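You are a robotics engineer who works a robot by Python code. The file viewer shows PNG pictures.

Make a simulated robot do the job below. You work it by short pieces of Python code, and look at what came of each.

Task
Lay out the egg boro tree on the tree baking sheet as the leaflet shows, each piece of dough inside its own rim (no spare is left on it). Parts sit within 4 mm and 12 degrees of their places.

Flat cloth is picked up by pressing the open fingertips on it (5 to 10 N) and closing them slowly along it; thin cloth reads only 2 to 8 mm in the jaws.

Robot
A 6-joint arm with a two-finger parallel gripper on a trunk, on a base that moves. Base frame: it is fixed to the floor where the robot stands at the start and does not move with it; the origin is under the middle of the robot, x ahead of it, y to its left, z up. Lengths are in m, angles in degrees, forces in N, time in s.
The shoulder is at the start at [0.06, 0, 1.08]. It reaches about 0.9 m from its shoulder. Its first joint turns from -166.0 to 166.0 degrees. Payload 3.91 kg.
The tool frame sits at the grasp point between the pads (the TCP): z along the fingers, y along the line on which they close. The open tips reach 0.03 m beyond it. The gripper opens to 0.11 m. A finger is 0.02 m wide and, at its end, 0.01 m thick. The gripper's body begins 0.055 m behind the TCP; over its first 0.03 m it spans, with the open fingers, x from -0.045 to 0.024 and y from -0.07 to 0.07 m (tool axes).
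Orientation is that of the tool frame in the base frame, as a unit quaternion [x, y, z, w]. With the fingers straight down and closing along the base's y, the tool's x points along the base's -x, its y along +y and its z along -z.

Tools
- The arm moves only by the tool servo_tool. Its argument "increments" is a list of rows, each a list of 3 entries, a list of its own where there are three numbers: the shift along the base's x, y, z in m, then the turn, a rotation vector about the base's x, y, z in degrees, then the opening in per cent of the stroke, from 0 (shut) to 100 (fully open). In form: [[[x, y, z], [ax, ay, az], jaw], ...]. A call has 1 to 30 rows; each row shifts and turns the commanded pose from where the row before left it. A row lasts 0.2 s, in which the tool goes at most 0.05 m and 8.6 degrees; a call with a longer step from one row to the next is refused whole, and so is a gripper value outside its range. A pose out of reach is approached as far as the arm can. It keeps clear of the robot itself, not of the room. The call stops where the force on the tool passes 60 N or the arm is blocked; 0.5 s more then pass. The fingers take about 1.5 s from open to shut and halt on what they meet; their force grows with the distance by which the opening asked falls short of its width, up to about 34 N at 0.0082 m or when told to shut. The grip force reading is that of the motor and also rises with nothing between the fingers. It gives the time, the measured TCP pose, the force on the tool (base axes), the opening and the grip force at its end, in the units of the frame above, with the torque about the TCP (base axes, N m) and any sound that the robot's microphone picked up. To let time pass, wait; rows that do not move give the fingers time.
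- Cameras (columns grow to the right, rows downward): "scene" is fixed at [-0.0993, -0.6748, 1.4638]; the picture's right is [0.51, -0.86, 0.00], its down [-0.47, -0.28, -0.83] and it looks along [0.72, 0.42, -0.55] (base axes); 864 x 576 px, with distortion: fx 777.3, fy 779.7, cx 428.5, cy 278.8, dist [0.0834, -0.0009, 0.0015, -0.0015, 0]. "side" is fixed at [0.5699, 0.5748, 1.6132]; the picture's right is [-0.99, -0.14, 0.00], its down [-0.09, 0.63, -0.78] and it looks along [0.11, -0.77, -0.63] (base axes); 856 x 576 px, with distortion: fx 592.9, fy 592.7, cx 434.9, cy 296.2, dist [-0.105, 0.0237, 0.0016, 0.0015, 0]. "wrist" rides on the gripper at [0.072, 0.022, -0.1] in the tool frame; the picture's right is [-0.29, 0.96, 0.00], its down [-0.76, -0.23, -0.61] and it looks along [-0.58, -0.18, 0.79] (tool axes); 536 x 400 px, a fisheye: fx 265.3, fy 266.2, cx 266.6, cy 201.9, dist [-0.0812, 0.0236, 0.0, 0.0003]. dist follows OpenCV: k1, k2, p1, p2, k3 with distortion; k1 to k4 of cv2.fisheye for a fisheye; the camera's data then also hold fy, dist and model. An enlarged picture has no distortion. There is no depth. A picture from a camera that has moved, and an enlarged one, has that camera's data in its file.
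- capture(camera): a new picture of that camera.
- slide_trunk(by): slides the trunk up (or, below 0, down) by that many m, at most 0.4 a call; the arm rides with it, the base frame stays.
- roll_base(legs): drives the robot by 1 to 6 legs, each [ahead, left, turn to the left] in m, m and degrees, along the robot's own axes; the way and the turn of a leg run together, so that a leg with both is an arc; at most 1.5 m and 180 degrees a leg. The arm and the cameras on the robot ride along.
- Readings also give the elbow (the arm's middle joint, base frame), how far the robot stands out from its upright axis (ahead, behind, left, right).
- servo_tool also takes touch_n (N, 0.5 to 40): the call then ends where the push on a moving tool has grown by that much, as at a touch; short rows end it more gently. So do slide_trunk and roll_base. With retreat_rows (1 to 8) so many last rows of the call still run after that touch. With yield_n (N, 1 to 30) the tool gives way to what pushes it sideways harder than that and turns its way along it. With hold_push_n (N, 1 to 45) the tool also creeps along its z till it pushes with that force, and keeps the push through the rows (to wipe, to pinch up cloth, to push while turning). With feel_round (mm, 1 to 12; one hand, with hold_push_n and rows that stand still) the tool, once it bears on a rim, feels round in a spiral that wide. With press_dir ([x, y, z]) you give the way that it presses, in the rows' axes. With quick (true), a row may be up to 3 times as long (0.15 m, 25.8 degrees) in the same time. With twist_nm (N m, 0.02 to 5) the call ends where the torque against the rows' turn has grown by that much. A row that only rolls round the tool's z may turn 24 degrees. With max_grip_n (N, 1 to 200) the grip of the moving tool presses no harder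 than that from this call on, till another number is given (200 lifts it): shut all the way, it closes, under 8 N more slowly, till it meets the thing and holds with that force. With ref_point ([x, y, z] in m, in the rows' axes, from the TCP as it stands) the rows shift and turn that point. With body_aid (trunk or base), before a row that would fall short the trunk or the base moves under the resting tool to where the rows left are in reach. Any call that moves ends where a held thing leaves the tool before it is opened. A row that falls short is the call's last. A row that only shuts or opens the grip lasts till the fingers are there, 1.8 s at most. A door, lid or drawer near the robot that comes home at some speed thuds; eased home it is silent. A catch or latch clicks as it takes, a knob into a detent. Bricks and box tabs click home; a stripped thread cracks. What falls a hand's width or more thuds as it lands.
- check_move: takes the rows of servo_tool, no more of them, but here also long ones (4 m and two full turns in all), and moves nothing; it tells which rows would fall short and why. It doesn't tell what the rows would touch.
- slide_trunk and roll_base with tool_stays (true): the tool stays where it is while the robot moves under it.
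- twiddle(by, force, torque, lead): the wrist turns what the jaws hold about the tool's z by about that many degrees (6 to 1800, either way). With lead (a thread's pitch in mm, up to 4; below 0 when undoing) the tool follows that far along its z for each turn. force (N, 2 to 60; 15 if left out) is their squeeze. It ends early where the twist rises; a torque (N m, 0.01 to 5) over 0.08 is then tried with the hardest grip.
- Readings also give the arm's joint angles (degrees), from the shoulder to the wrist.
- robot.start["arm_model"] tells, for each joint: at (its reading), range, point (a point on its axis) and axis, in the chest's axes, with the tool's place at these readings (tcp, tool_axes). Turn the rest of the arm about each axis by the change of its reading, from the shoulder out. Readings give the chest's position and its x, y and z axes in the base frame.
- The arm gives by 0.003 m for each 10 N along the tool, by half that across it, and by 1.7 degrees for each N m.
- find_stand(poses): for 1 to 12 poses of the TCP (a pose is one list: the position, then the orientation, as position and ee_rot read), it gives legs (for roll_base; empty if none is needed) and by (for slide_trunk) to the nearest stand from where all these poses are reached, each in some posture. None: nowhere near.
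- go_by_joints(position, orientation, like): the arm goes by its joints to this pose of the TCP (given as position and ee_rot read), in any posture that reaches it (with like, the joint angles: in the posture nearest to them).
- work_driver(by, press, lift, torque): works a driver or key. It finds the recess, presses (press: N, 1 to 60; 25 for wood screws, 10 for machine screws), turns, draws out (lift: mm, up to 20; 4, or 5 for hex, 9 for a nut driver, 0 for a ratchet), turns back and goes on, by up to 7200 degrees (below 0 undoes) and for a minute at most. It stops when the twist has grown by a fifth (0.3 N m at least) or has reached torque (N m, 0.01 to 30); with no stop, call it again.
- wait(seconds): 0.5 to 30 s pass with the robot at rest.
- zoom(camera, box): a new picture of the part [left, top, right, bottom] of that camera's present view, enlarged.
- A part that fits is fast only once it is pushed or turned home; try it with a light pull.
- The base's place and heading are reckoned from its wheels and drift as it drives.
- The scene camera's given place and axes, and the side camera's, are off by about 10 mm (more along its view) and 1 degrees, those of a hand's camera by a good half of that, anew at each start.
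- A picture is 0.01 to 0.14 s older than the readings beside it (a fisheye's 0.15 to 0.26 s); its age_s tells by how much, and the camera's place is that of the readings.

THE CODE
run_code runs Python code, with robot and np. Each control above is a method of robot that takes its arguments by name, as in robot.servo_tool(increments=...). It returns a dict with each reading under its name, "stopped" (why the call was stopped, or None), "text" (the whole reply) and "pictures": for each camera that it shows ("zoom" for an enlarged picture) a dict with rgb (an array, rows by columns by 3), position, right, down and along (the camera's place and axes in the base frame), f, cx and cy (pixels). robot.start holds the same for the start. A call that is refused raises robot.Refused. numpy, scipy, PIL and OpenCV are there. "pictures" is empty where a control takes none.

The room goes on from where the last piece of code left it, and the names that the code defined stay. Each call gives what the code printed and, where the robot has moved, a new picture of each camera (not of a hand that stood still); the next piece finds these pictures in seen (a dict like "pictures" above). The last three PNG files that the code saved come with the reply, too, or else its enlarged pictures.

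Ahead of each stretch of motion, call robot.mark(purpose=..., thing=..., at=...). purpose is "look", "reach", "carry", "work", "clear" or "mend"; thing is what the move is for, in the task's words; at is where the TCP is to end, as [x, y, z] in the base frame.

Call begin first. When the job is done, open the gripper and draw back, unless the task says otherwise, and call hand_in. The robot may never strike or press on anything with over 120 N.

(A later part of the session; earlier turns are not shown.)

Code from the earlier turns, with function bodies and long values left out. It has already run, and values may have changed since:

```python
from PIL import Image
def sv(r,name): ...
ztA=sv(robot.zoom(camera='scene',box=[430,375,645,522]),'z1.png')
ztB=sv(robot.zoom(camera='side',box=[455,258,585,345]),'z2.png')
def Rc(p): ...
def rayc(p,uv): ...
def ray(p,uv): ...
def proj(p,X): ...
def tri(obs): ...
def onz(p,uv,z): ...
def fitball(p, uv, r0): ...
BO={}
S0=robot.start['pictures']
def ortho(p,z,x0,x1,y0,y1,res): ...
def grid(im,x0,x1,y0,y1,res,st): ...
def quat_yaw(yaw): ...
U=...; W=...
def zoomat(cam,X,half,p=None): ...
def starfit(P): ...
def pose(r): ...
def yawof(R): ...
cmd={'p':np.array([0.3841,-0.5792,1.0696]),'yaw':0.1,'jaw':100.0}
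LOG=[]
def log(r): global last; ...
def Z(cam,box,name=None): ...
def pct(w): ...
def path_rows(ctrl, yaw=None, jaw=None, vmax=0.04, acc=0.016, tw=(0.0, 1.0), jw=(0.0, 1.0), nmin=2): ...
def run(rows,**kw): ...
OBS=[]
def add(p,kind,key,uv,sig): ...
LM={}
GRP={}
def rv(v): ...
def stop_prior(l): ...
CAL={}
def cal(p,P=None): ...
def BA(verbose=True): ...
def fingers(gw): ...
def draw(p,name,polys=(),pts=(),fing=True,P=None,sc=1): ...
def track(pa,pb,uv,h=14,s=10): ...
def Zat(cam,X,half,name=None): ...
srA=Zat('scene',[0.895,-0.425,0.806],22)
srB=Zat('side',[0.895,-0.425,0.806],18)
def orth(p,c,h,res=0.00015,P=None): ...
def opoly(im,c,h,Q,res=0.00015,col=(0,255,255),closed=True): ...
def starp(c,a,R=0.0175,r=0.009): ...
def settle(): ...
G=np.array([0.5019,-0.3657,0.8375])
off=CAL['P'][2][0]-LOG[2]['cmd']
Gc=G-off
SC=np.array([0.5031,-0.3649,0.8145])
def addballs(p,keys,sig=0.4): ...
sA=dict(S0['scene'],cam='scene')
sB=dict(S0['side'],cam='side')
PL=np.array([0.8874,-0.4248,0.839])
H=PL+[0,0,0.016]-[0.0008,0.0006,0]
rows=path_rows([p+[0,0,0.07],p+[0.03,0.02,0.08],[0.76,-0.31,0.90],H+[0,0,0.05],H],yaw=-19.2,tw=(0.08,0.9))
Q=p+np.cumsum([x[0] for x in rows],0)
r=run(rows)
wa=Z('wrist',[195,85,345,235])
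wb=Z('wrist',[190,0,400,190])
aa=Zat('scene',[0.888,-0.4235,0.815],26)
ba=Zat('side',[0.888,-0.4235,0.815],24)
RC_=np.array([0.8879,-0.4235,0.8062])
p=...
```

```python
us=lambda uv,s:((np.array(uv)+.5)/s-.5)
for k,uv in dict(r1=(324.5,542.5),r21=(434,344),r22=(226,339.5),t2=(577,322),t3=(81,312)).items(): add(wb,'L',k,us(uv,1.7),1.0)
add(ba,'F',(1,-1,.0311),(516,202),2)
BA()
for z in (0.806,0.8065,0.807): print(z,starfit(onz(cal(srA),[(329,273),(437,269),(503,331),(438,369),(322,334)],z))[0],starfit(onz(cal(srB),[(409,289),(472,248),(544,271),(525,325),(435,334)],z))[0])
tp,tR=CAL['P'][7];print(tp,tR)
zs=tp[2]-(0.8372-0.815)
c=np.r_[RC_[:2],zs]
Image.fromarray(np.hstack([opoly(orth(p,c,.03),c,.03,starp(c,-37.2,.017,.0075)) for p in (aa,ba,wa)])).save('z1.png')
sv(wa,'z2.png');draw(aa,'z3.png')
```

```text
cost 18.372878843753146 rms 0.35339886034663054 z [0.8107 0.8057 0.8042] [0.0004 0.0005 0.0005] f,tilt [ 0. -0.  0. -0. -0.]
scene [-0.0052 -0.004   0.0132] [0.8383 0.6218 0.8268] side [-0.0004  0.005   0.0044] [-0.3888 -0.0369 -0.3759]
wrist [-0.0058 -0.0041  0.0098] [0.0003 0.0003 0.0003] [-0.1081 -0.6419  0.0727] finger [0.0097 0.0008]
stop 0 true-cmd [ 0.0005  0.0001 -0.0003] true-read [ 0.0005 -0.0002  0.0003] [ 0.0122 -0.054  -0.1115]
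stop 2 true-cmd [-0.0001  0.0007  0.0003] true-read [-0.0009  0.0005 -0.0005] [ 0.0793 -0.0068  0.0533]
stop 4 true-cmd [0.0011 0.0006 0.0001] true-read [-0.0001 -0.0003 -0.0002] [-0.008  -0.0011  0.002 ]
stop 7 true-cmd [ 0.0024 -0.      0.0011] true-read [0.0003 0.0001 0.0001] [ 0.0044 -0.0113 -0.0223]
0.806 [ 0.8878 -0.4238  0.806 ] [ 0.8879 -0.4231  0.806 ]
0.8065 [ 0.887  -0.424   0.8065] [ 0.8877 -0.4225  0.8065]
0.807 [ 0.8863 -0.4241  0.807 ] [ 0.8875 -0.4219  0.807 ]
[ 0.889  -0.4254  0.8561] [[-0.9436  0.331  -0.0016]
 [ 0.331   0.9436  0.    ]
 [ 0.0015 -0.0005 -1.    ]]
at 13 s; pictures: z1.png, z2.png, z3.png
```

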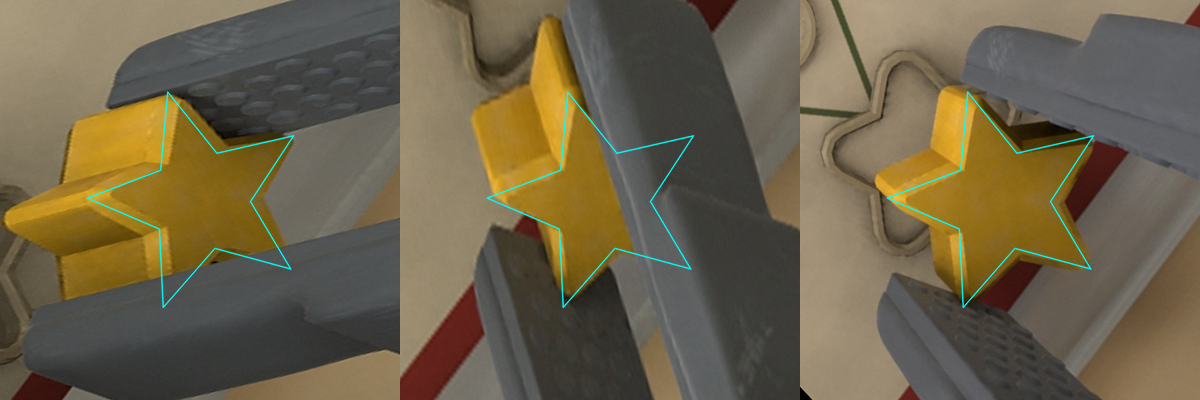

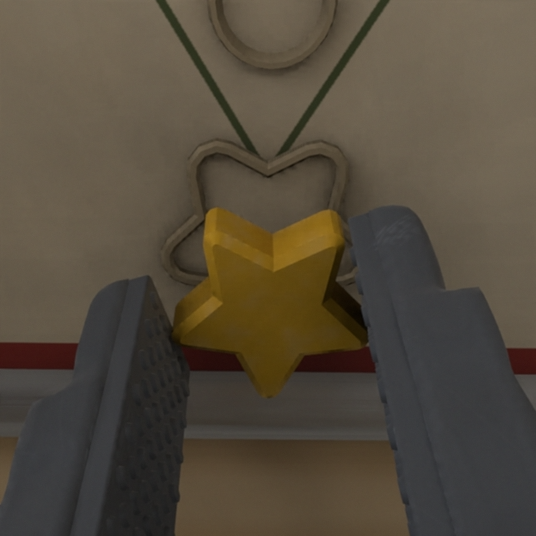

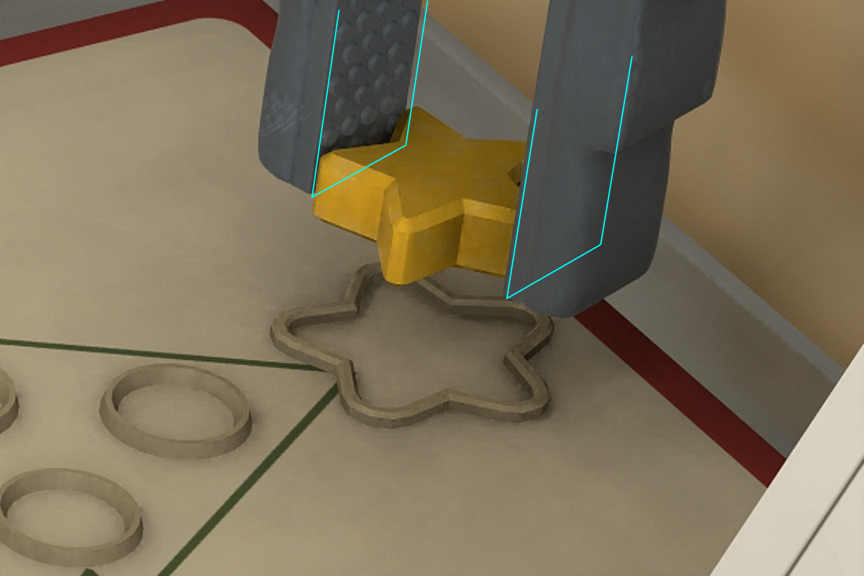

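```python
p=cmd['p'];T=p+[-0.0005,-0.0001,-0.0175]
r=run(path_rows([T+[0,0,0.012],T],vmax=0.008,acc=0.005));r=settle();print(r['mean force'])
wa=Z('wrist',[195,85,345,235]);aa=Zat('scene',[0.888,-0.4235,0.812],24);ba=Zat('side',[0.888,-0.4235,0.812],22)
for p,n in ((wa,'z1.png'),(aa,'z2.png'),(ba,'z3.png')): draw(p,n,fing=False)
# clearances in the tray and on the sheet for each hand turn
def fclear(c,yaw,gw,others,rad=0.008):
    a=np.radians(yaw);ex=np.array([np.cos(a),np.sin(a)]);ey=np.array([-np.sin(a),np.cos(a)]);m=1
    for o,ro in others:
        d=np.array(o[:2])-c[:2];x=abs(d@ex);y=abs(d@ey)
        m=min(m,np.hypot(max(x-0.0103,0),max(y-(gw/2+0.0105),gw/2-y,0))-ro)
    return m
P=onz(cal(ztA),[(553,275),(601,264),(635,313),(586,326)],0.815);TR=P.mean(0);print(TR,onz(cal(ztB),[(363,168),(406,145),(440,164),(397,188)],0.815).mean(0))
TRP=[(a+(b-a)*t,0) for a,b in zip(P,np.roll(P,1,0)) for t in (0,.25,.5,.75)]
edge=onz(cal(ztA),[(44,195),(60,158),(505,28),(555,35),(806,335),(795,372),(295,551),(228,520)],0.809)
EDG=[(a+(b-a)*t,0.002) for a,b in zip(edge,np.roll(edge,1,0)) for t in np.linspace(0,1,40)]
left=set(BO)
yaws=np.arange(-120,61,10);print('  ',yaws)
for k in BO:
    print(k,np.array([round(1000*fclear(LM[k],y,0.026,[(LM[j],.008) for j in left if j!=k]+TRP+EDG)) for y in yaws]),'u,w',round(LM[k]@U,3),round(LM[k]@W,3))
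```

```text
stop 8 None t 13.7 cmd [ 0.8861 -0.4255  0.8375] -19.2 read [ 0.8884 -0.4255  0.839 ] -19.3 F [-0.3, 0.0, -0.5] gw 0.0311 gf 9.2 chest [0.2581, -0.1793, 1.0796] []
stop 9 None t 14.2 cmd [ 0.8861 -0.4255  0.8375] -19.2 read [ 0.8883 -0.4254  0.8392] -19.3 F [-0.1, 0.2, 0.6] gw 0.0311 gf 9.1 chest [0.2581, -0.1793, 1.0796] []
[-0.51, 0.33, -0.34]
[ 0.526  -0.4816  0.815 ] [ 0.5252 -0.4826  0.815 ]
   [-120 -110 -100  -90  -80  -70  -60  -50  -40  -30  -20  -10    0   10   20   30   40   50   60]
g1 [ 9  5  2  0 -2 -2 -2 -2 -2 -2 -2 -2 -2 -1  1  3  7 10  9] u,w 0.035 0.666
g2 [11 10 11 10  8  7  7  8  9  8  7  7  8  9 11 11 12 13 11] u,w 0.025 0.722
g3 [1 5 8 6 5 4 4 5 5 3 3 2 0 1 2 2 1 0 1] u,w -0.02 0.719
g4 [-2 -2 -2 -2 -2  0 -1  0  1  1  0 -1 -2 -2 -2 -2 -2 -2 -2] u,w -0.049 0.74
g5 [0 0 0 0 2 6 6 5 6 7 6 2 1 0 0 0 0 0 0] u,w -0.054 0.681
g6 [ 0 -2 -2 -2 -2 -2 -2 -2 -2 -2 -2 -2 -2 -2 -2 -2 -2  1  0] u,w -0.09 0.653
y1 [ 3  2  3  4  4  2  2  4  8  8  7  6  8 10 14 13 10  6  3] u,w -0.02 0.639
y2 [ 3  6  6  6  6  5  3  0 -1  0  1  1 -1 -1  2  2  1  1  3] u,w -0.06 0.642
p1 [ 1  1  2  1 -1 -2 -2 -2 -1 -1 -2 -2 -1  0  1  2  2  2  1] u,w -0.081 0.609
p2 [-2 -2 -2 -2 -2 -2 -2 -2 -2 -2 -2 -2 -2 -2 -2 -2 -2 -2 -2] u,w -0.092 0.688
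p3 [-2 -2 -2 -2 -2 -2 -2 -2 -2 -2 -2 -2 -2 -2 -2 -2 -2 -2 -2] u,w -0.082 0.743
v1 [ 1  5  9 12 12 11 10 12 12  9  5  2  0  1  2  2  1  0  1] u,w -0.005 0.69
v2 [3 2 3 4 4 2 2 4 7 6 5 1 0 2 2 2 1 1 3] u,w -0.043 0.612
at 14 s; pictures: scene, wrist, side, z1.png, z2.png, z3.png
```

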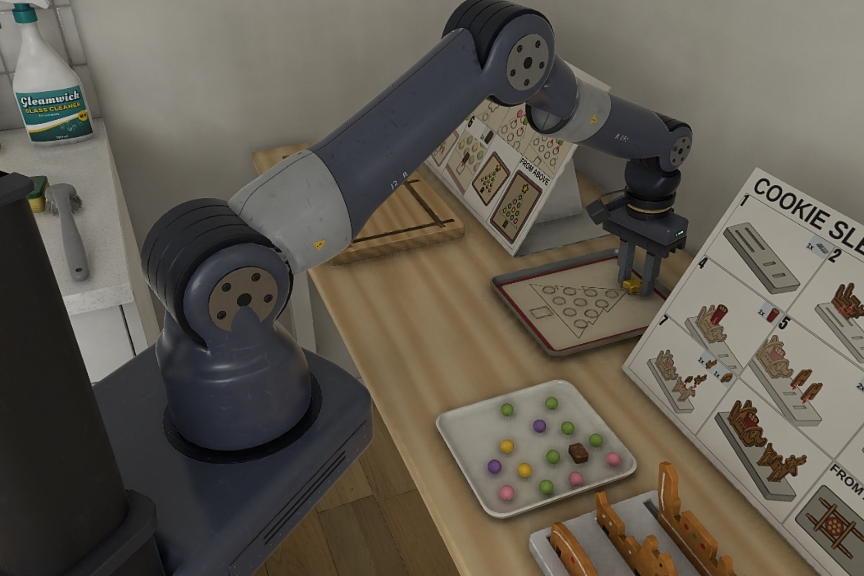

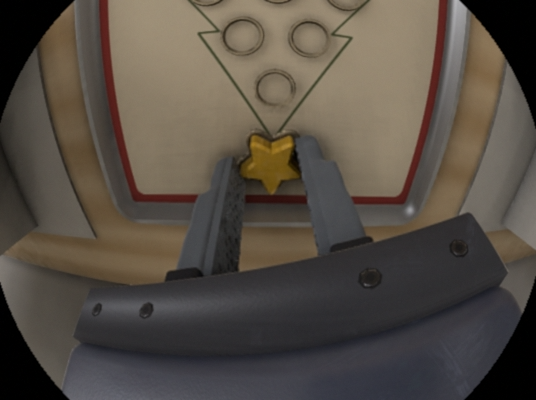

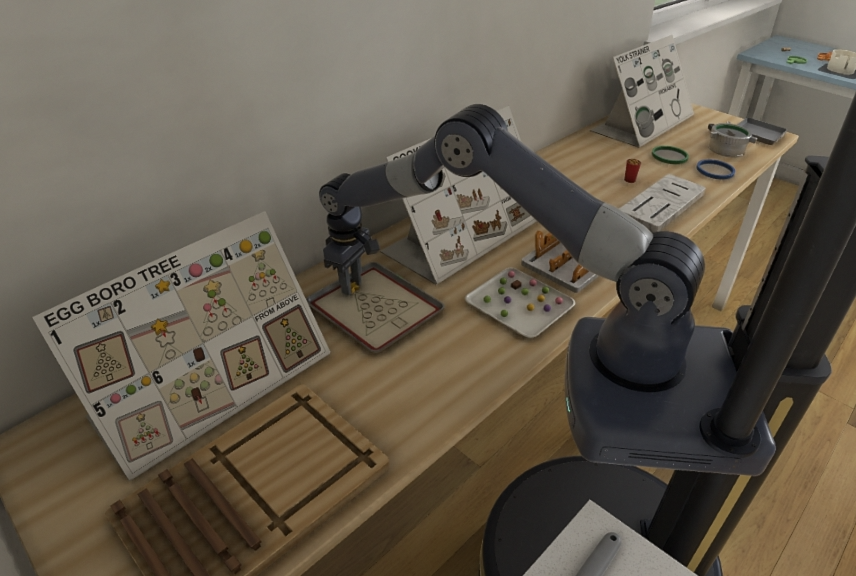

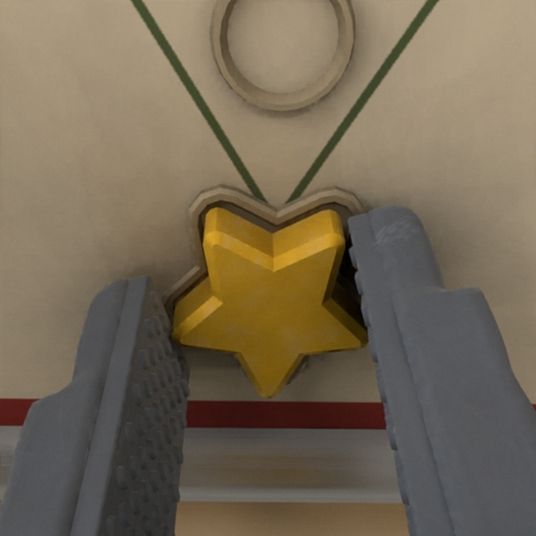

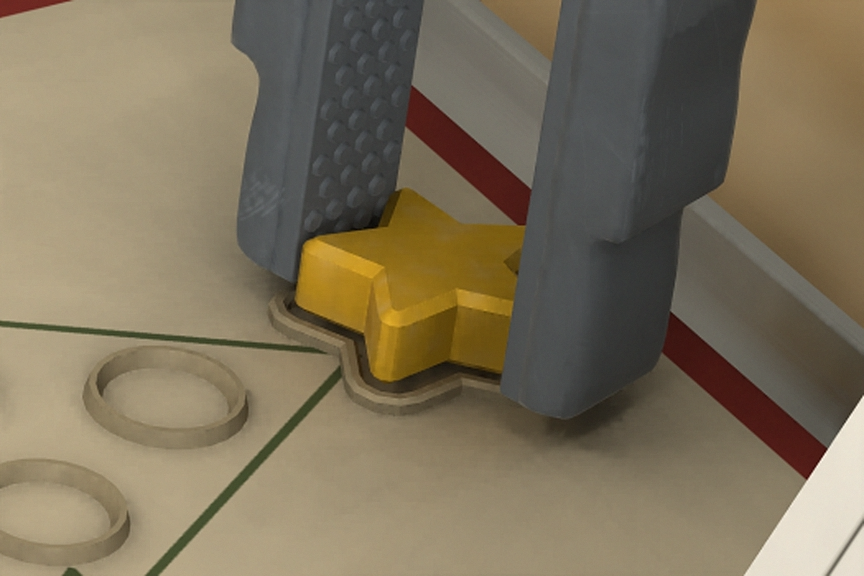

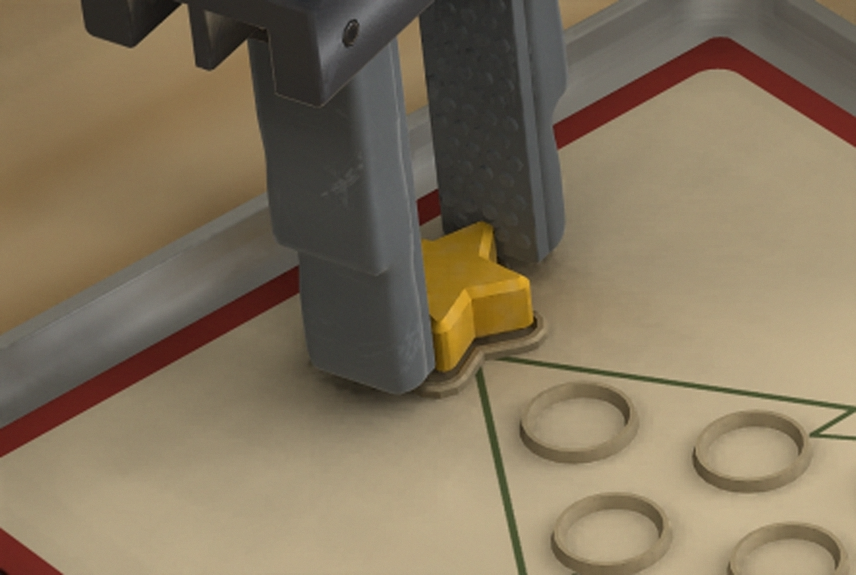

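```python
c=np.array([0.505,-0.44,0.809])
ims=[]
for z in (0.807,0.809,0.811):
    c[2]=z;ims.append(((orth(ztA,c,.125,.0004).astype(int)+orth(ztB,c,.125,.0004))//2).astype(np.uint8))
Image.fromarray(np.hstack(ims[:2])).save('z1.png')
# profiles across the edges, in room axes
def prof(p,a,b,z,n=300):
    from scipy.ndimage import map_coordinates
    P=np.linspace(np.r_[a[:2],z],np.r_[b[:2],z],n);uv=proj(cal(p),P)
    return np.stack([map_coordinates(np.asarray(p['rgb'])[...,k].astype(float),[uv[:,1],uv[:,0]],order=1) for k in range(3)],1)
eA=Zat('scene',[0.455,-0.465,0.808],36,'z2.png');eB=Zat('side',[0.455,-0.465,0.808],22,'z3.png')
```

```text
at 14 s; pictures: z1.png, z2.png, z3.png
```

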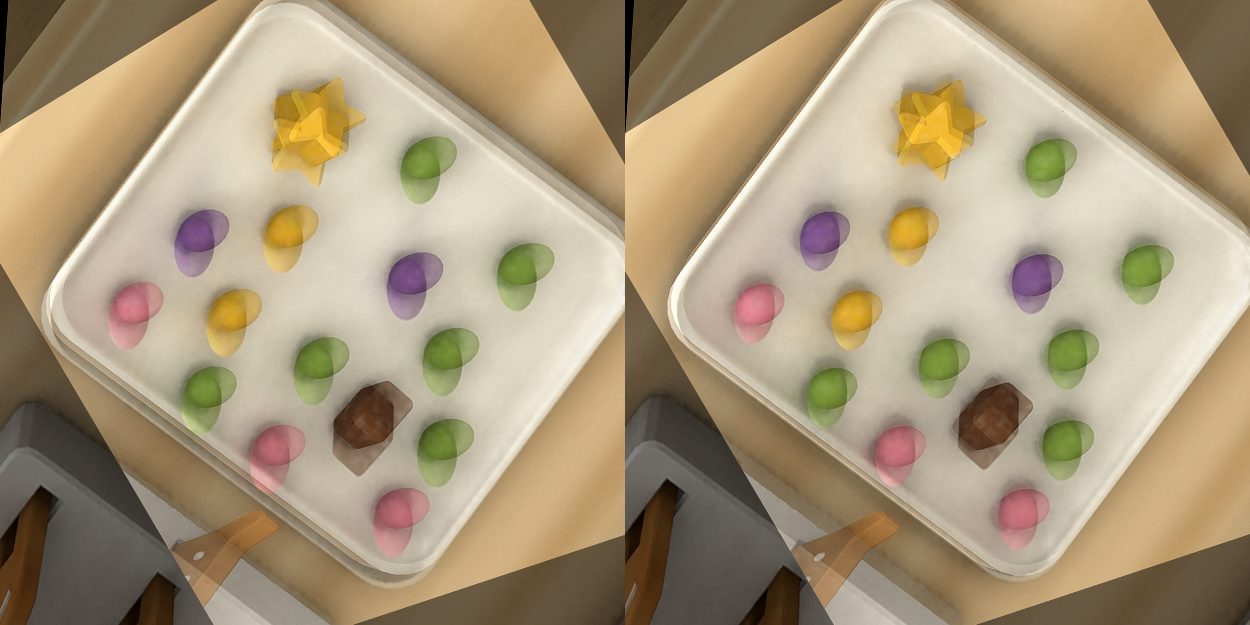

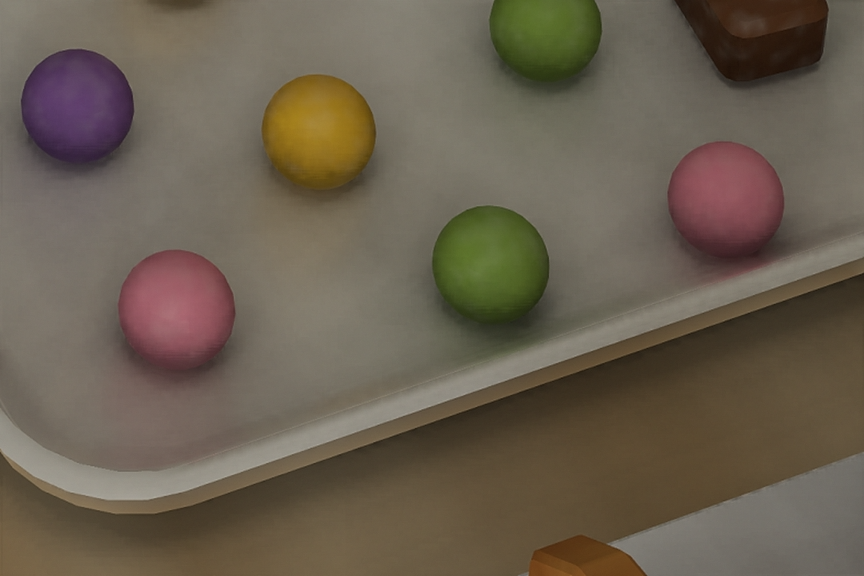

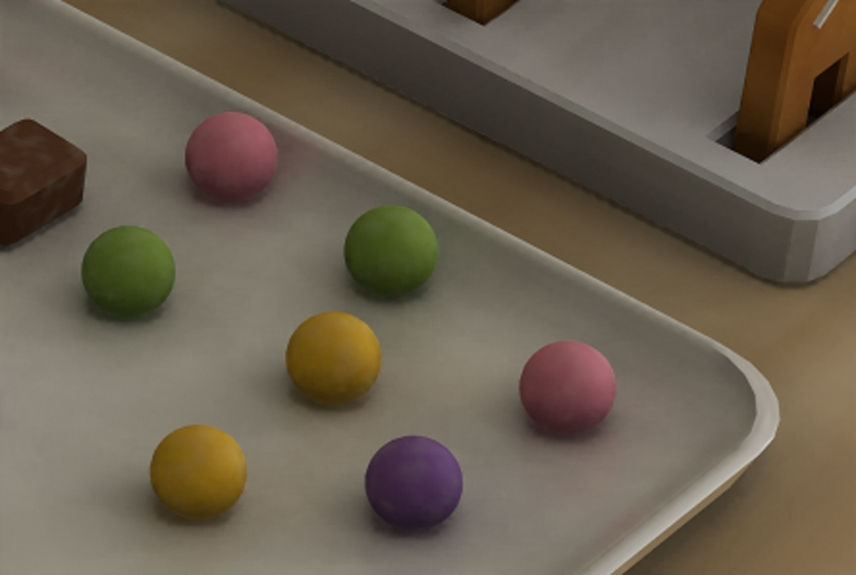

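```python
for n,a,b in (('cookie tall',(667,463),(538,229)),('c2',(601,492),(574,238)),('c3',(557,523),(573,272))):
    X,e=tri([(cal(sA),a),(cal(sB),b)]);print(n,X,'u',X@U,'w',X@W,e)
e1=onz(cal(eA),[(200,461),(500,353),(850,229)],0.81);print(e1@U,e1@W)
edge=onz(cal(ztA),[(45,195),(66,156),(505,27),(562,40),(802,328),(790,373),(295,541),(230,513)],0.81);print(edge@U,edge@W)
EDG=[(a+(b-a)*t,0.002) for a,b in zip(edge,np.roll(edge,1,0)) for t in np.linspace(0,1,60)]
def bestpick(k,left,gw=0.024,yaws=np.arange(-127.2,60,15)):
    oth=[(LM[j],.008) for j in left if j!=k]+TRP+EDG;oth=[o for o in oth if np.linalg.norm(o[0][:2]-LM[k][:2])<0.06];out=[]
    for y in yaws:
        ex=np.array([np.cos(np.radians(y)),np.sin(np.radians(y)),0])
        out.append(max((round(1000*fclear(LM[k]+ex*o/1000,y,gw,oth),1)-0.2*abs(o),o) for o in (-3,-1.5,0,1.5,3)))
    return out
left=set(BO);print('    ','  '.join('%9.0f'%y for y in np.arange(-127.2,60,15)))
for k in ['g2','p1','g1','y1','g3','g5','g4','y2','g6','p2']:
    print(k,'  '.join('%4.1f/%4.1f'%o for o in bestpick(k,left)));left.discard(k)
left.add('p2');print('p3','  '.join('%4.1f/%4.1f'%o for o in bestpick('p3',left)))
rA=Zat('scene',LM['r32'],20,'z1.png')
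```

```text
cookie tall [ 0.4832 -0.5864  0.8931] u -0.1681479510836872 w 0.7410981774734449 [0.0024675790126606435, 0.002467579012660636]
c2 [ 0.4056 -0.5462  0.9025] u -0.1838082001313237 w 0.6551249632562983 [0.0016011692844844104, 0.0016011692844842475]
c3 [ 0.4014 -0.5077  0.8385] u -0.1559722642807394 w 0.6282322515629783 [0.0006858292195457611, 0.0006858292195457443]
[-0.1056 -0.1041 -0.1026] [0.6014 0.647  0.7021]
[ 0.0434  0.0569  0.0595  0.0469 -0.089  -0.1024 -0.1044 -0.0893] [0.5795 0.5918 0.7467 0.7607 0.7626 0.7499 0.5936 0.5813]
          -127       -112        -97        -82        -67        -52        -37        -22         -7          8         23         38         53
g2 14.0/-1.5  12.4/-3.0  11.9/ 0.0  10.4/ 3.0   8.3/ 3.0   7.7/ 3.0   9.4/ 0.0   7.7/-3.0   8.2/-3.0  10.2/-3.0  13.2/-3.0  12.7/-3.0  14.0/ 1.5
p1  2.0/-3.0   0.6/-3.0   0.8/ 0.0  -0.9/-3.0  -2.0/ 0.0  -2.0/ 0.0  -1.8/ 0.0  -2.0/ 0.0  -2.0/ 0.0  -0.9/ 3.0   2.5/ 3.0   2.0/ 3.0   2.0/ 3.0
g1 13.1/ 3.0   7.9/ 3.0   3.1/ 3.0  -0.4/ 3.0  -2.0/ 0.0  -2.0/ 0.0  -1.4/ 0.0  -2.0/ 0.0  -2.0/ 0.0  -0.6/-3.0   2.9/-3.0   7.6/-3.0  13.1/-3.0
y1  7.5/-3.0   3.6/-3.0   4.3/ 0.0   4.7/ 0.0   3.1/ 3.0   5.9/ 3.0   9.2/ 1.5   8.7/ 0.0   8.5/ 3.0  12.2/ 3.0  17.3/ 3.0  13.0/ 3.0   7.5/ 3.0
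g3  2.0/ 3.0   6.6/ 3.0   8.1/ 0.0   6.9/-3.0   5.5/-3.0   6.2/ 0.0   5.4/-3.0   3.7/ 0.0   3.3/ 3.0   1.1/ 0.0   2.6/ 0.0   1.9/ 0.0   2.0/-3.0
g5  0.0/ 0.0   0.0/ 0.0   0.1/ 0.0   4.1/-3.0   8.9/-3.0   7.1/-3.0   7.7/ 0.0   7.6/-1.5   3.3/-3.0   0.3/-3.0   0.0/ 0.0   0.0/ 0.0   0.0/ 0.0
g4 -2.0/ 0.0  -2.0/ 0.0  -2.0/ 0.0  -1.4/-1.5   1.1/-1.5   0.3/-3.0   1.9/ 0.0   1.5/ 0.0  -0.2/ 0.0  -1.0/-3.0  -2.0/ 0.0  -2.0/ 0.0  -2.0/ 0.0
y2  3.4/ 3.0   8.4/ 3.0  12.5/ 1.5  12.0/-1.5   8.6/-3.0   3.1/-3.0   0.1/ 0.0   1.8/ 0.0   1.3/ 0.0   0.9/ 3.0   3.2/ 1.5   2.2/ 0.0   3.4/-3.0
g6  3.3/-3.0  -2.0/ 0.0  -2.0/ 0.0  -2.0/ 0.0  -2.0/ 0.0  -2.0/ 0.0  -2.0/ 0.0  -2.0/ 0.0  -2.0/ 0.0  -2.0/ 0.0  -2.0/ 0.0  -2.0/ 0.0   3.3/ 3.0
p2  1.2/-3.0  -2.0/ 0.0  -2.0/ 0.0  -2.0/ 0.0  -2.0/ 0.0  -2.0/ 0.0  -1.2/ 0.0  -2.0/ 0.0  -2.0/ 0.0  -2.0/ 0.0  -2.0/ 0.0  -2.0/ 0.0   1.2/ 3.0
p3 -2.0/ 0.0  -2.0/ 0.0  -2.0/ 0.0  -2.0/ 0.0  -2.0/ 0.0  -2.0/ 0.0  -2.0/ 0.0  -2.0/ 0.0  -2.0/ 0.0  -2.0/ 0.0  -2.0/ 0.0  -2.0/ 0.0  -2.0/ 0.0
at 14 s; pictures: z1.png
```

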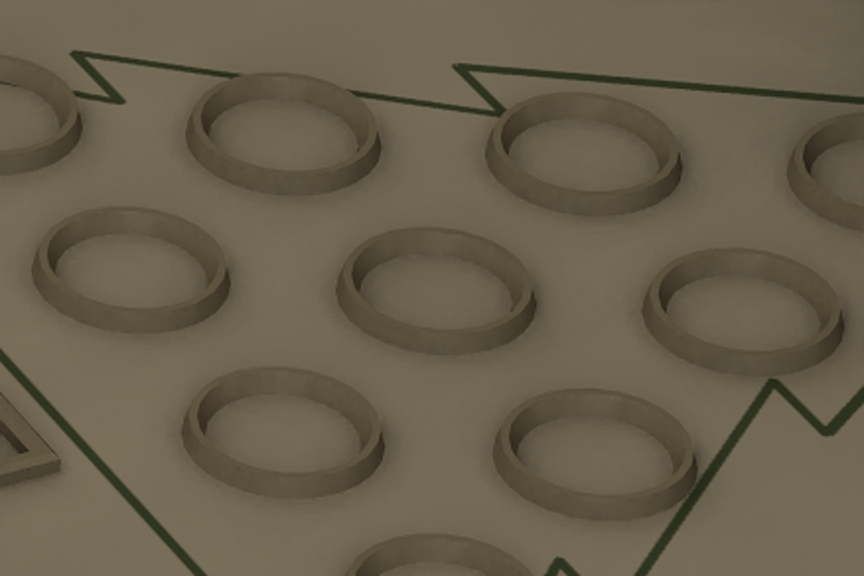

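```python
ZG=0.8372
def here(): return stop_prior(LOG[-1])[0]
def tocmd(X): return np.array(X)-(here()-cmd['p'])
def exy(yaw): a=np.radians(yaw);return np.array([np.cos(a),np.sin(a),0]),np.array([-np.sin(a),np.cos(a),0])
def release(thing,gw):
    robot.mark(purpose='clear',thing=thing,at=here().tolist());return run([[[0,0,0],[0,0,0],pct(gw)]])
def mid(a,b,z=0.895):
    m=(a+b)/2+0.03*U-0.02*W;m[2]=z;return m
def reach(G,yaw,thing,gw=0.024,hov=0.02):
    robot.mark(purpose='reach',thing=thing,at=[float(v) for v in G])
    H=tocmd(G)+[0.001,0,hov];p=cmd['p']
    rows=path_rows([p+[0,0,0.05],p+[0,0,0.075],mid(p,H),H+[0,0,0.05],H+[0,0,0.025],H],yaw=yaw,jaw=pct(gw),tw=(0.09,0.96),jw=(0.12,0.5))
    ck=robot.check_move(increments=rows)['text']
    assert 'every row is in reach' in ck,ck
    return run(rows)
def lower(G,**kw):
    T=tocmd(G);h=cmd['p'][2]-T[2]
    return run(path_rows([T+[0,0,h*0.9],T+[0,0,h*0.6],T],vmax=0.009,acc=0.006),**kw)
def look(keys,name='z1.png',box=(185,70,345,230)):
    w=Z('wrist',box);draw(w,name,pts=[LM[k] for k in keys]);return w
def ballpos(w,k,z=None):
    q=cal(w);X=LM[k].copy()
    if z: X[2]=z
    uv=proj(q,X)[0];c3=(X-q['position'])@Rc(q);c,_=fitball(w,uv,1.03*w['f']*0.0079/c3[2]);return onz(q,c,X[2])[0]
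release('star of dough',0.039)
G=np.r_[LM['g2'][:2],ZG]
reach(G,-37.2,'green ball of dough');settle()
w=look(BO);print(ballpos(w,'g2')-LM['g2'])
aa=Zat('scene',[0.888,-0.4235,0.812],24);ba=Zat('side',[0.888,-0.4235,0.812],22)
for p,n in ((aa,'z2.png'),(ba,'z3.png')): draw(p,n,fing=False)
```

```text
stop 10 None t 14.8 cmd [ 0.8861 -0.4255  0.8375] -19.2 read [ 0.8883 -0.4255  0.8389] -19.3 F [-0.6, -0.3, -0.1] gw 0.0386 gf 0.1 chest [0.2581, -0.1793, 1.0796] []
stop 11 None t 18.2 cmd [ 0.5856 -0.4221  0.8558] -37.2 read [ 0.5866 -0.4216  0.8551] -37.2 F [0.1, -0.2, 0.1] gw 0.0235 gf 0.0 chest [0.2563, -0.1789, 1.08] []
stop 12 None t 18.7 cmd [ 0.5856 -0.4221  0.8558] -37.2 read [ 0.5867 -0.4216  0.8551] -37.2 F [0.0, -0.1, 0.3] gw 0.0235 gf 0.0 chest [0.2563, -0.1789, 1.08] []
[-0.0002 -0.0006  0.    ]
at 19 s; pictures: scene, wrist, side, z1.png, z2.png, z3.png
```

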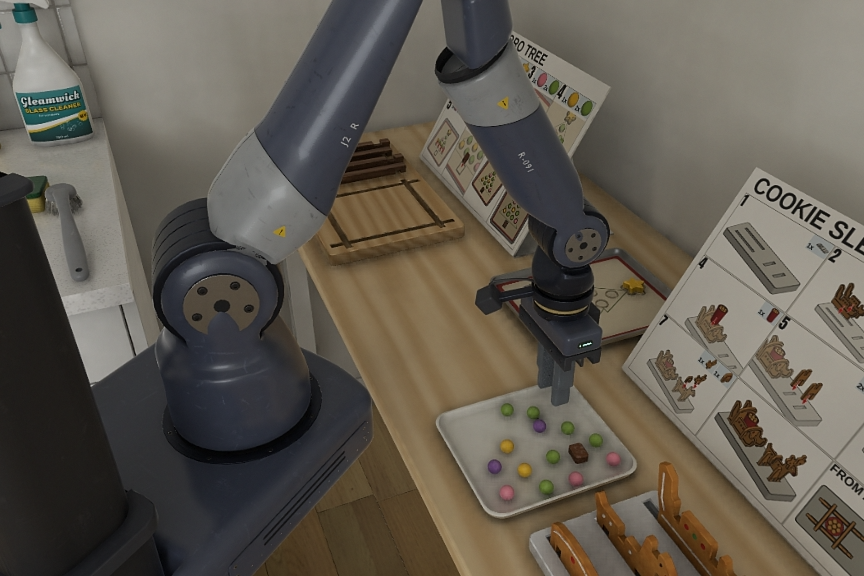

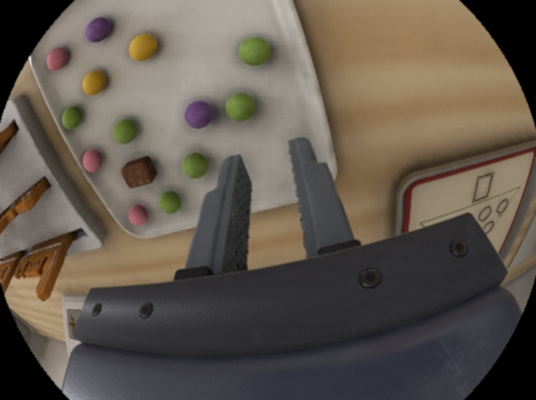

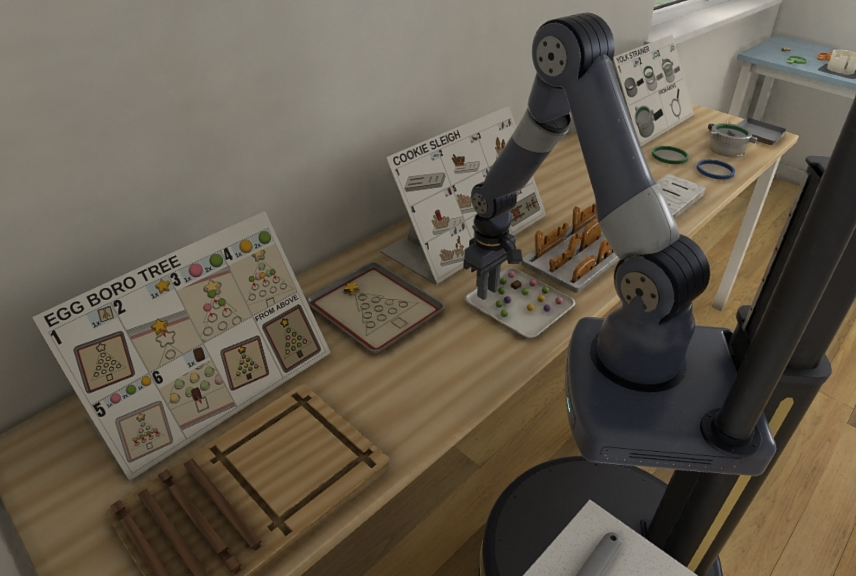

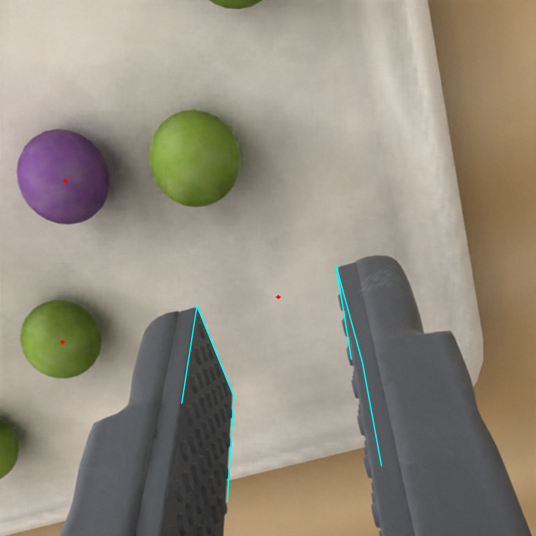

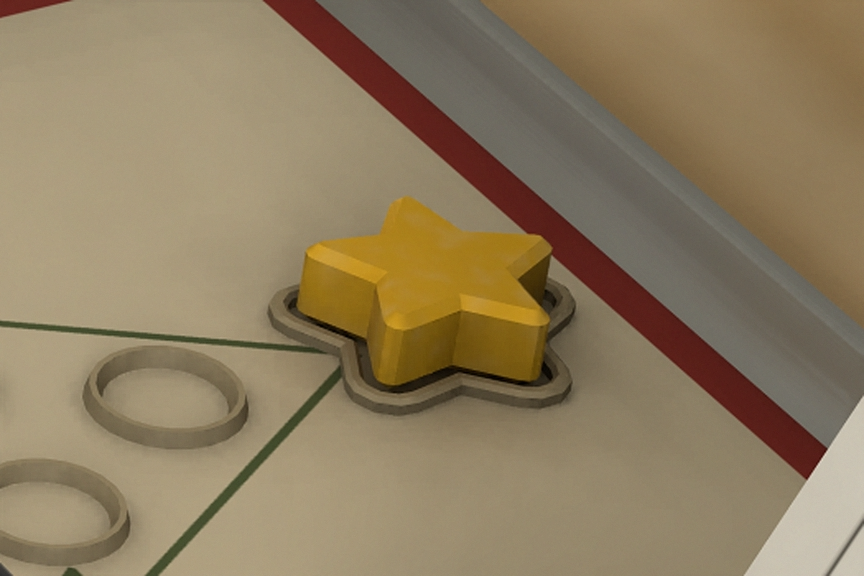

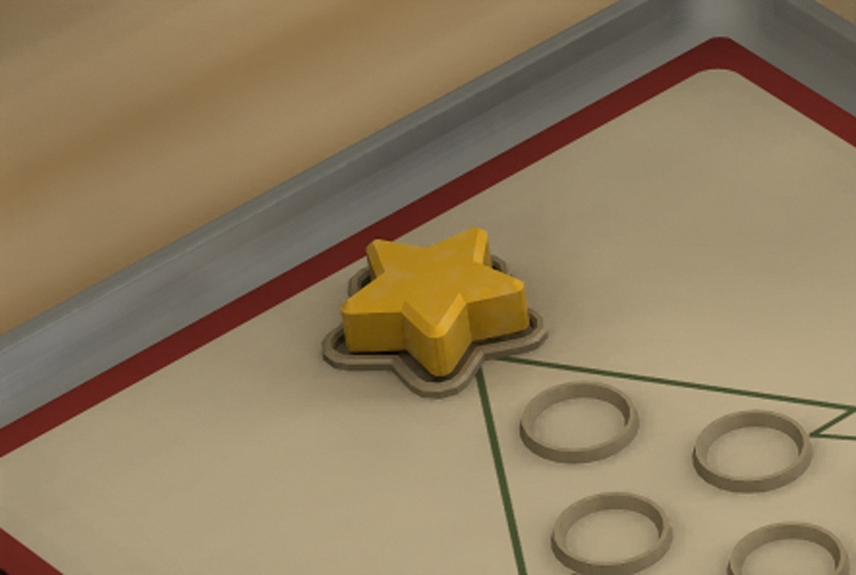

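```python
LM['g2']=onz(cal(w),(194,158),0.8107)[0]
OBS[:]=[o for o in OBS if o[3]!='g2']
print('before',ballpos(w,'g2'))
settle()
w=Z('wrist',[150,20,345,215]);print('now',ballpos(w,'g2'))
tA=Z('scene',[430,375,645,522]);tB=Z('side',[455,258,585,345])
for k in BO: print(k,ballpos(tA,k)-LM[k],ballpos(tB,k)-LM[k])
for k in ('g1','g2','v1','g3'): print(k,ballpos(w,k)-LM[k])
draw(w,'z1.png',pts=[LM[k] for k in BO]);draw(tA,'z2.png',[edge],pts=[LM[k] for k in BO])
for l in LOG: print(l['j'],l['chest'])
```

```text
before [ 0.5591 -0.4092  0.8107]
stop 13 None t 19.2 cmd [ 0.5856 -0.4221  0.8558] -37.2 read [ 0.5867 -0.4216  0.8552] -37.2 F [0.8, 0.0, -0.8] gw 0.0235 gf 0.0 chest [0.2563, -0.1789, 1.08] []
now [ 0.5591 -0.4092  0.8107]
g1 [-0.  0.  0.] [ 0.0001 -0.      0.    ]
g2 [ 0.0006 -0.0004  0.    ] [ 0.0007 -0.0004  0.    ]
g3 [-0.  0.  0.] [0.0001 0.     0.    ]
g4 [-0.  0.  0.] [0. 0. 0.]
g5 [0. 0. 0.] [0. 0. 0.]
g6 [0.0001 0.     0.    ] [ 0. -0.  0.]
y1 [-0. -0.  0.] [ 0. -0.  0.]
y2 [0. 0. 0.] [-0.  0. -0.]
p1 [ 0. -0.  0.] [-0.  0.  0.]
p2 [ 0. -0.  0.] [-0. -0.  0.]
p3 [0. 0. 0.] [0. 0. 0.]
v1 [-0.0001 -0.      0.    ] [ 0. -0.  0.]
v2 [-0. -0.  0.] [-0. -0.  0.]
g1 [-0.0005  0.0002  0.    ]
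g2 [ 0.0001 -0.0001  0.    ]
v1 [-0.0005  0.0003  0.    ]
g3 [-0.0005  0.0003  0.    ]
[80.5, 21.7, 0.0, 90.3, 0.0, 68.0, -80.5] [0.2568, -0.178, 1.0796]
[44.7, 28.3, 0.0, 123.1, 0.2, 28.5, 11.9] [0.2579, -0.1779, 1.0796]
[44.8, 28.2, 0.0, 123.0, 0.5, 28.6, 11.5] [0.2578, -0.1779, 1.0796]
[45.6, 40.5, 0.0, 125.9, 0.9, 13.5, 10.3] [0.2579, -0.178, 1.0796]
[45.5, 40.5, 0.0, 125.9, 0.9, 13.5, 10.3] [0.2579, -0.178, 1.0796]
[45.6, 40.4, 0.0, 125.8, 0.8, 13.6, 10.4] [0.2579, -0.178, 1.0796]
[23.4, 69.9, 0.0, 45.3, -0.1, 64.8, -4.0] [0.2581, -0.1793, 1.0796]
[23.5, 69.9, 0.0, 45.3, 0.0, 64.8, -4.1] [0.2581, -0.1793, 1.0796]
[23.6, 71.5, 0.0, 45.5, 0.0, 63.1, -4.1] [0.2581, -0.1793, 1.0796]
[23.6, 71.4, 0.0, 45.5, 0.0, 63.1, -4.1] [0.2581, -0.1793, 1.0796]
[23.6, 71.4, 0.0, 45.6, -0.1, 63.1, -4.1] [0.2581, -0.1793, 1.0796]
[42.3, 42.5, 0.0, 107.9, 0.3, 29.6, -5.1] [0.2563, -0.1789, 1.08]
[42.3, 42.5, 0.0, 107.8, 0.3, 29.6, -5.1] [0.2563, -0.1789, 1.08]
[42.3, 42.5, 0.0, 107.9, 0.3, 29.6, -5.1] [0.2563, -0.1789, 1.08]
at 19 s; pictures: scene, wrist, side, z1.png, z2.png
```

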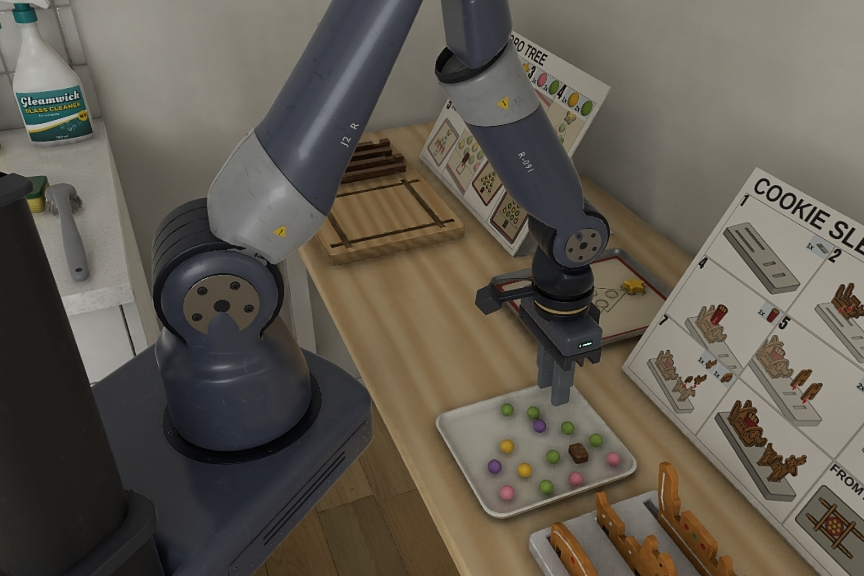

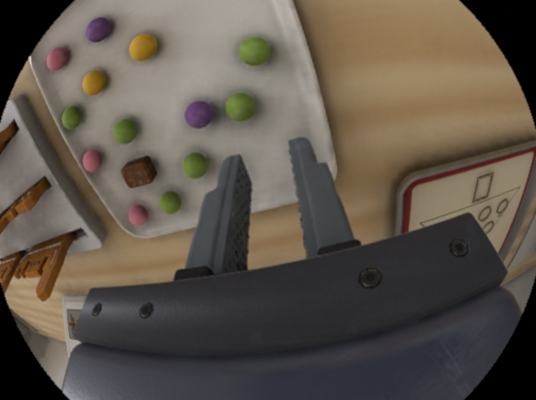

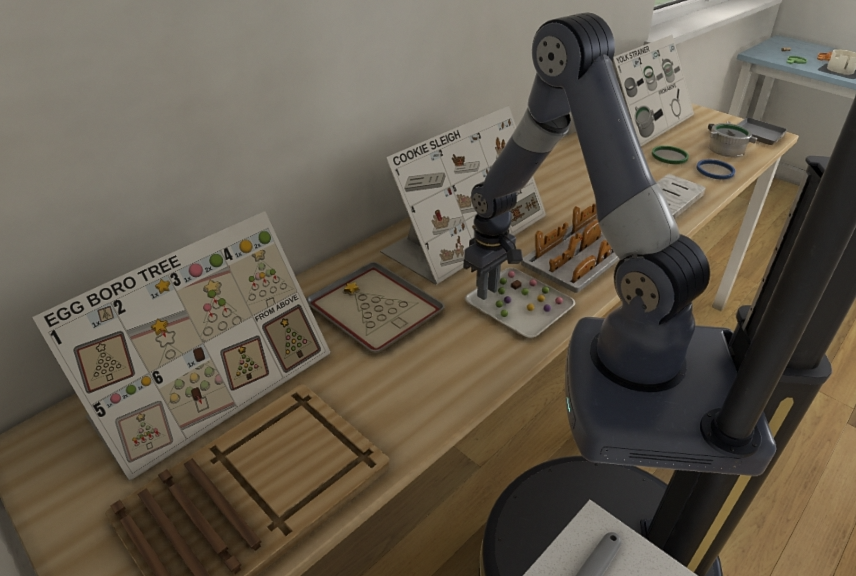

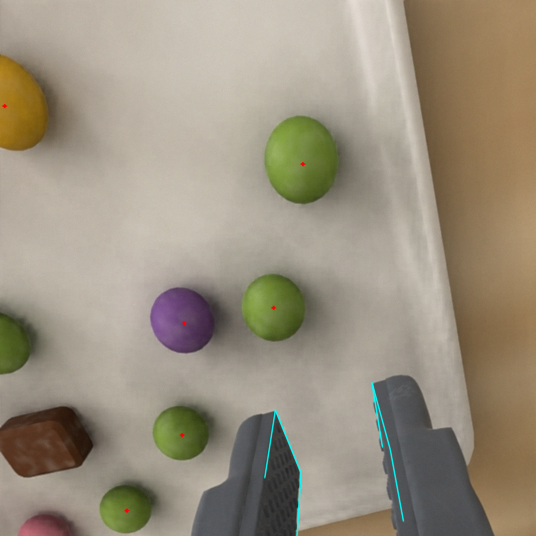

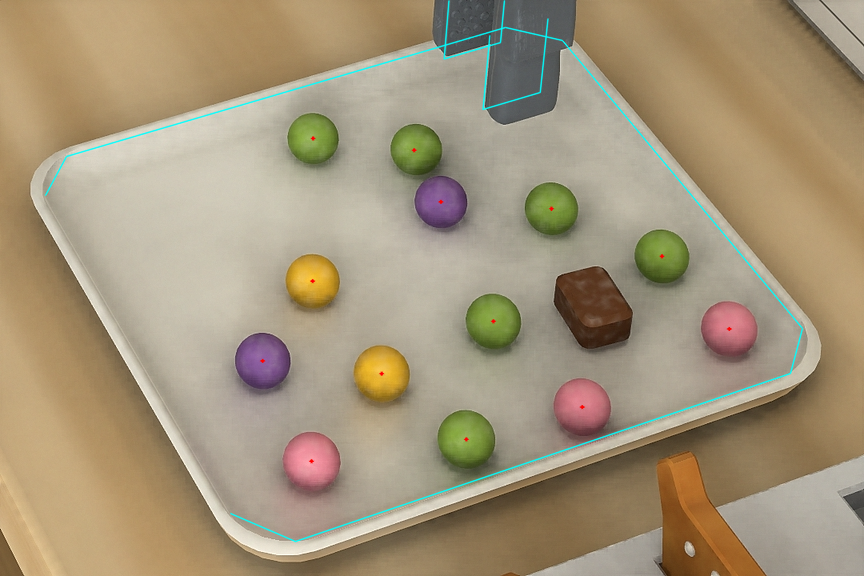

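```python
LM['g2']=(ballpos(tA,'g2')+ballpos(tB,'g2'))/2
left=set(BO)
print(bestpick('g3',left,yaws=[-52,-45,-37.2]))
G=np.r_[LM['g3'][:2],ZG]+[-0.0003,0.0002,0]
robot.mark(purpose='reach',thing='green ball of dough',at=G.tolist())
p=cmd['p'];H=tocmd(G)+[0,0,0.022]
run(path_rows([p+[0,0,0.012],H+[0,0,0.012],H],yaw=-46,vmax=0.012,acc=0.005))
lower(G);settle()
w=look(left);print(ballpos(w,'g3')-here())
```

```text
[(np.float64(6.2), 0), (np.float64(6.6000000000000005), -1.5), (np.float64(5.4), -3)]
stop 14 None t 20.9 cmd [ 0.5553 -0.4558  0.8594] -46.0 read [ 0.5562 -0.4541  0.8603] -45.8 F [0.0, -0.8, -0.4] gw 0.0235 gf 0.1 chest [0.2562, -0.179, 1.08] []
stop 15 None t 22.0 cmd [ 0.5557 -0.457   0.8368] -46.0 read [ 0.5573 -0.4555  0.8393] -45.8 F [-0.9, 0.1, -0.7] gw 0.0235 gf 0.0 chest [0.2562, -0.1791, 1.08] []
stop 16 None t 22.5 cmd [ 0.5557 -0.457   0.8368] -46.0 read [ 0.5568 -0.4564  0.8381] -45.8 F [0.7, -0.5, -0.1] gw 0.0235 gf 0.0 chest [0.2562, -0.179, 1.08] []
[ 0.0002  0.001  -0.0269]
at 22 s; pictures: scene, wrist, side, z1.png
```

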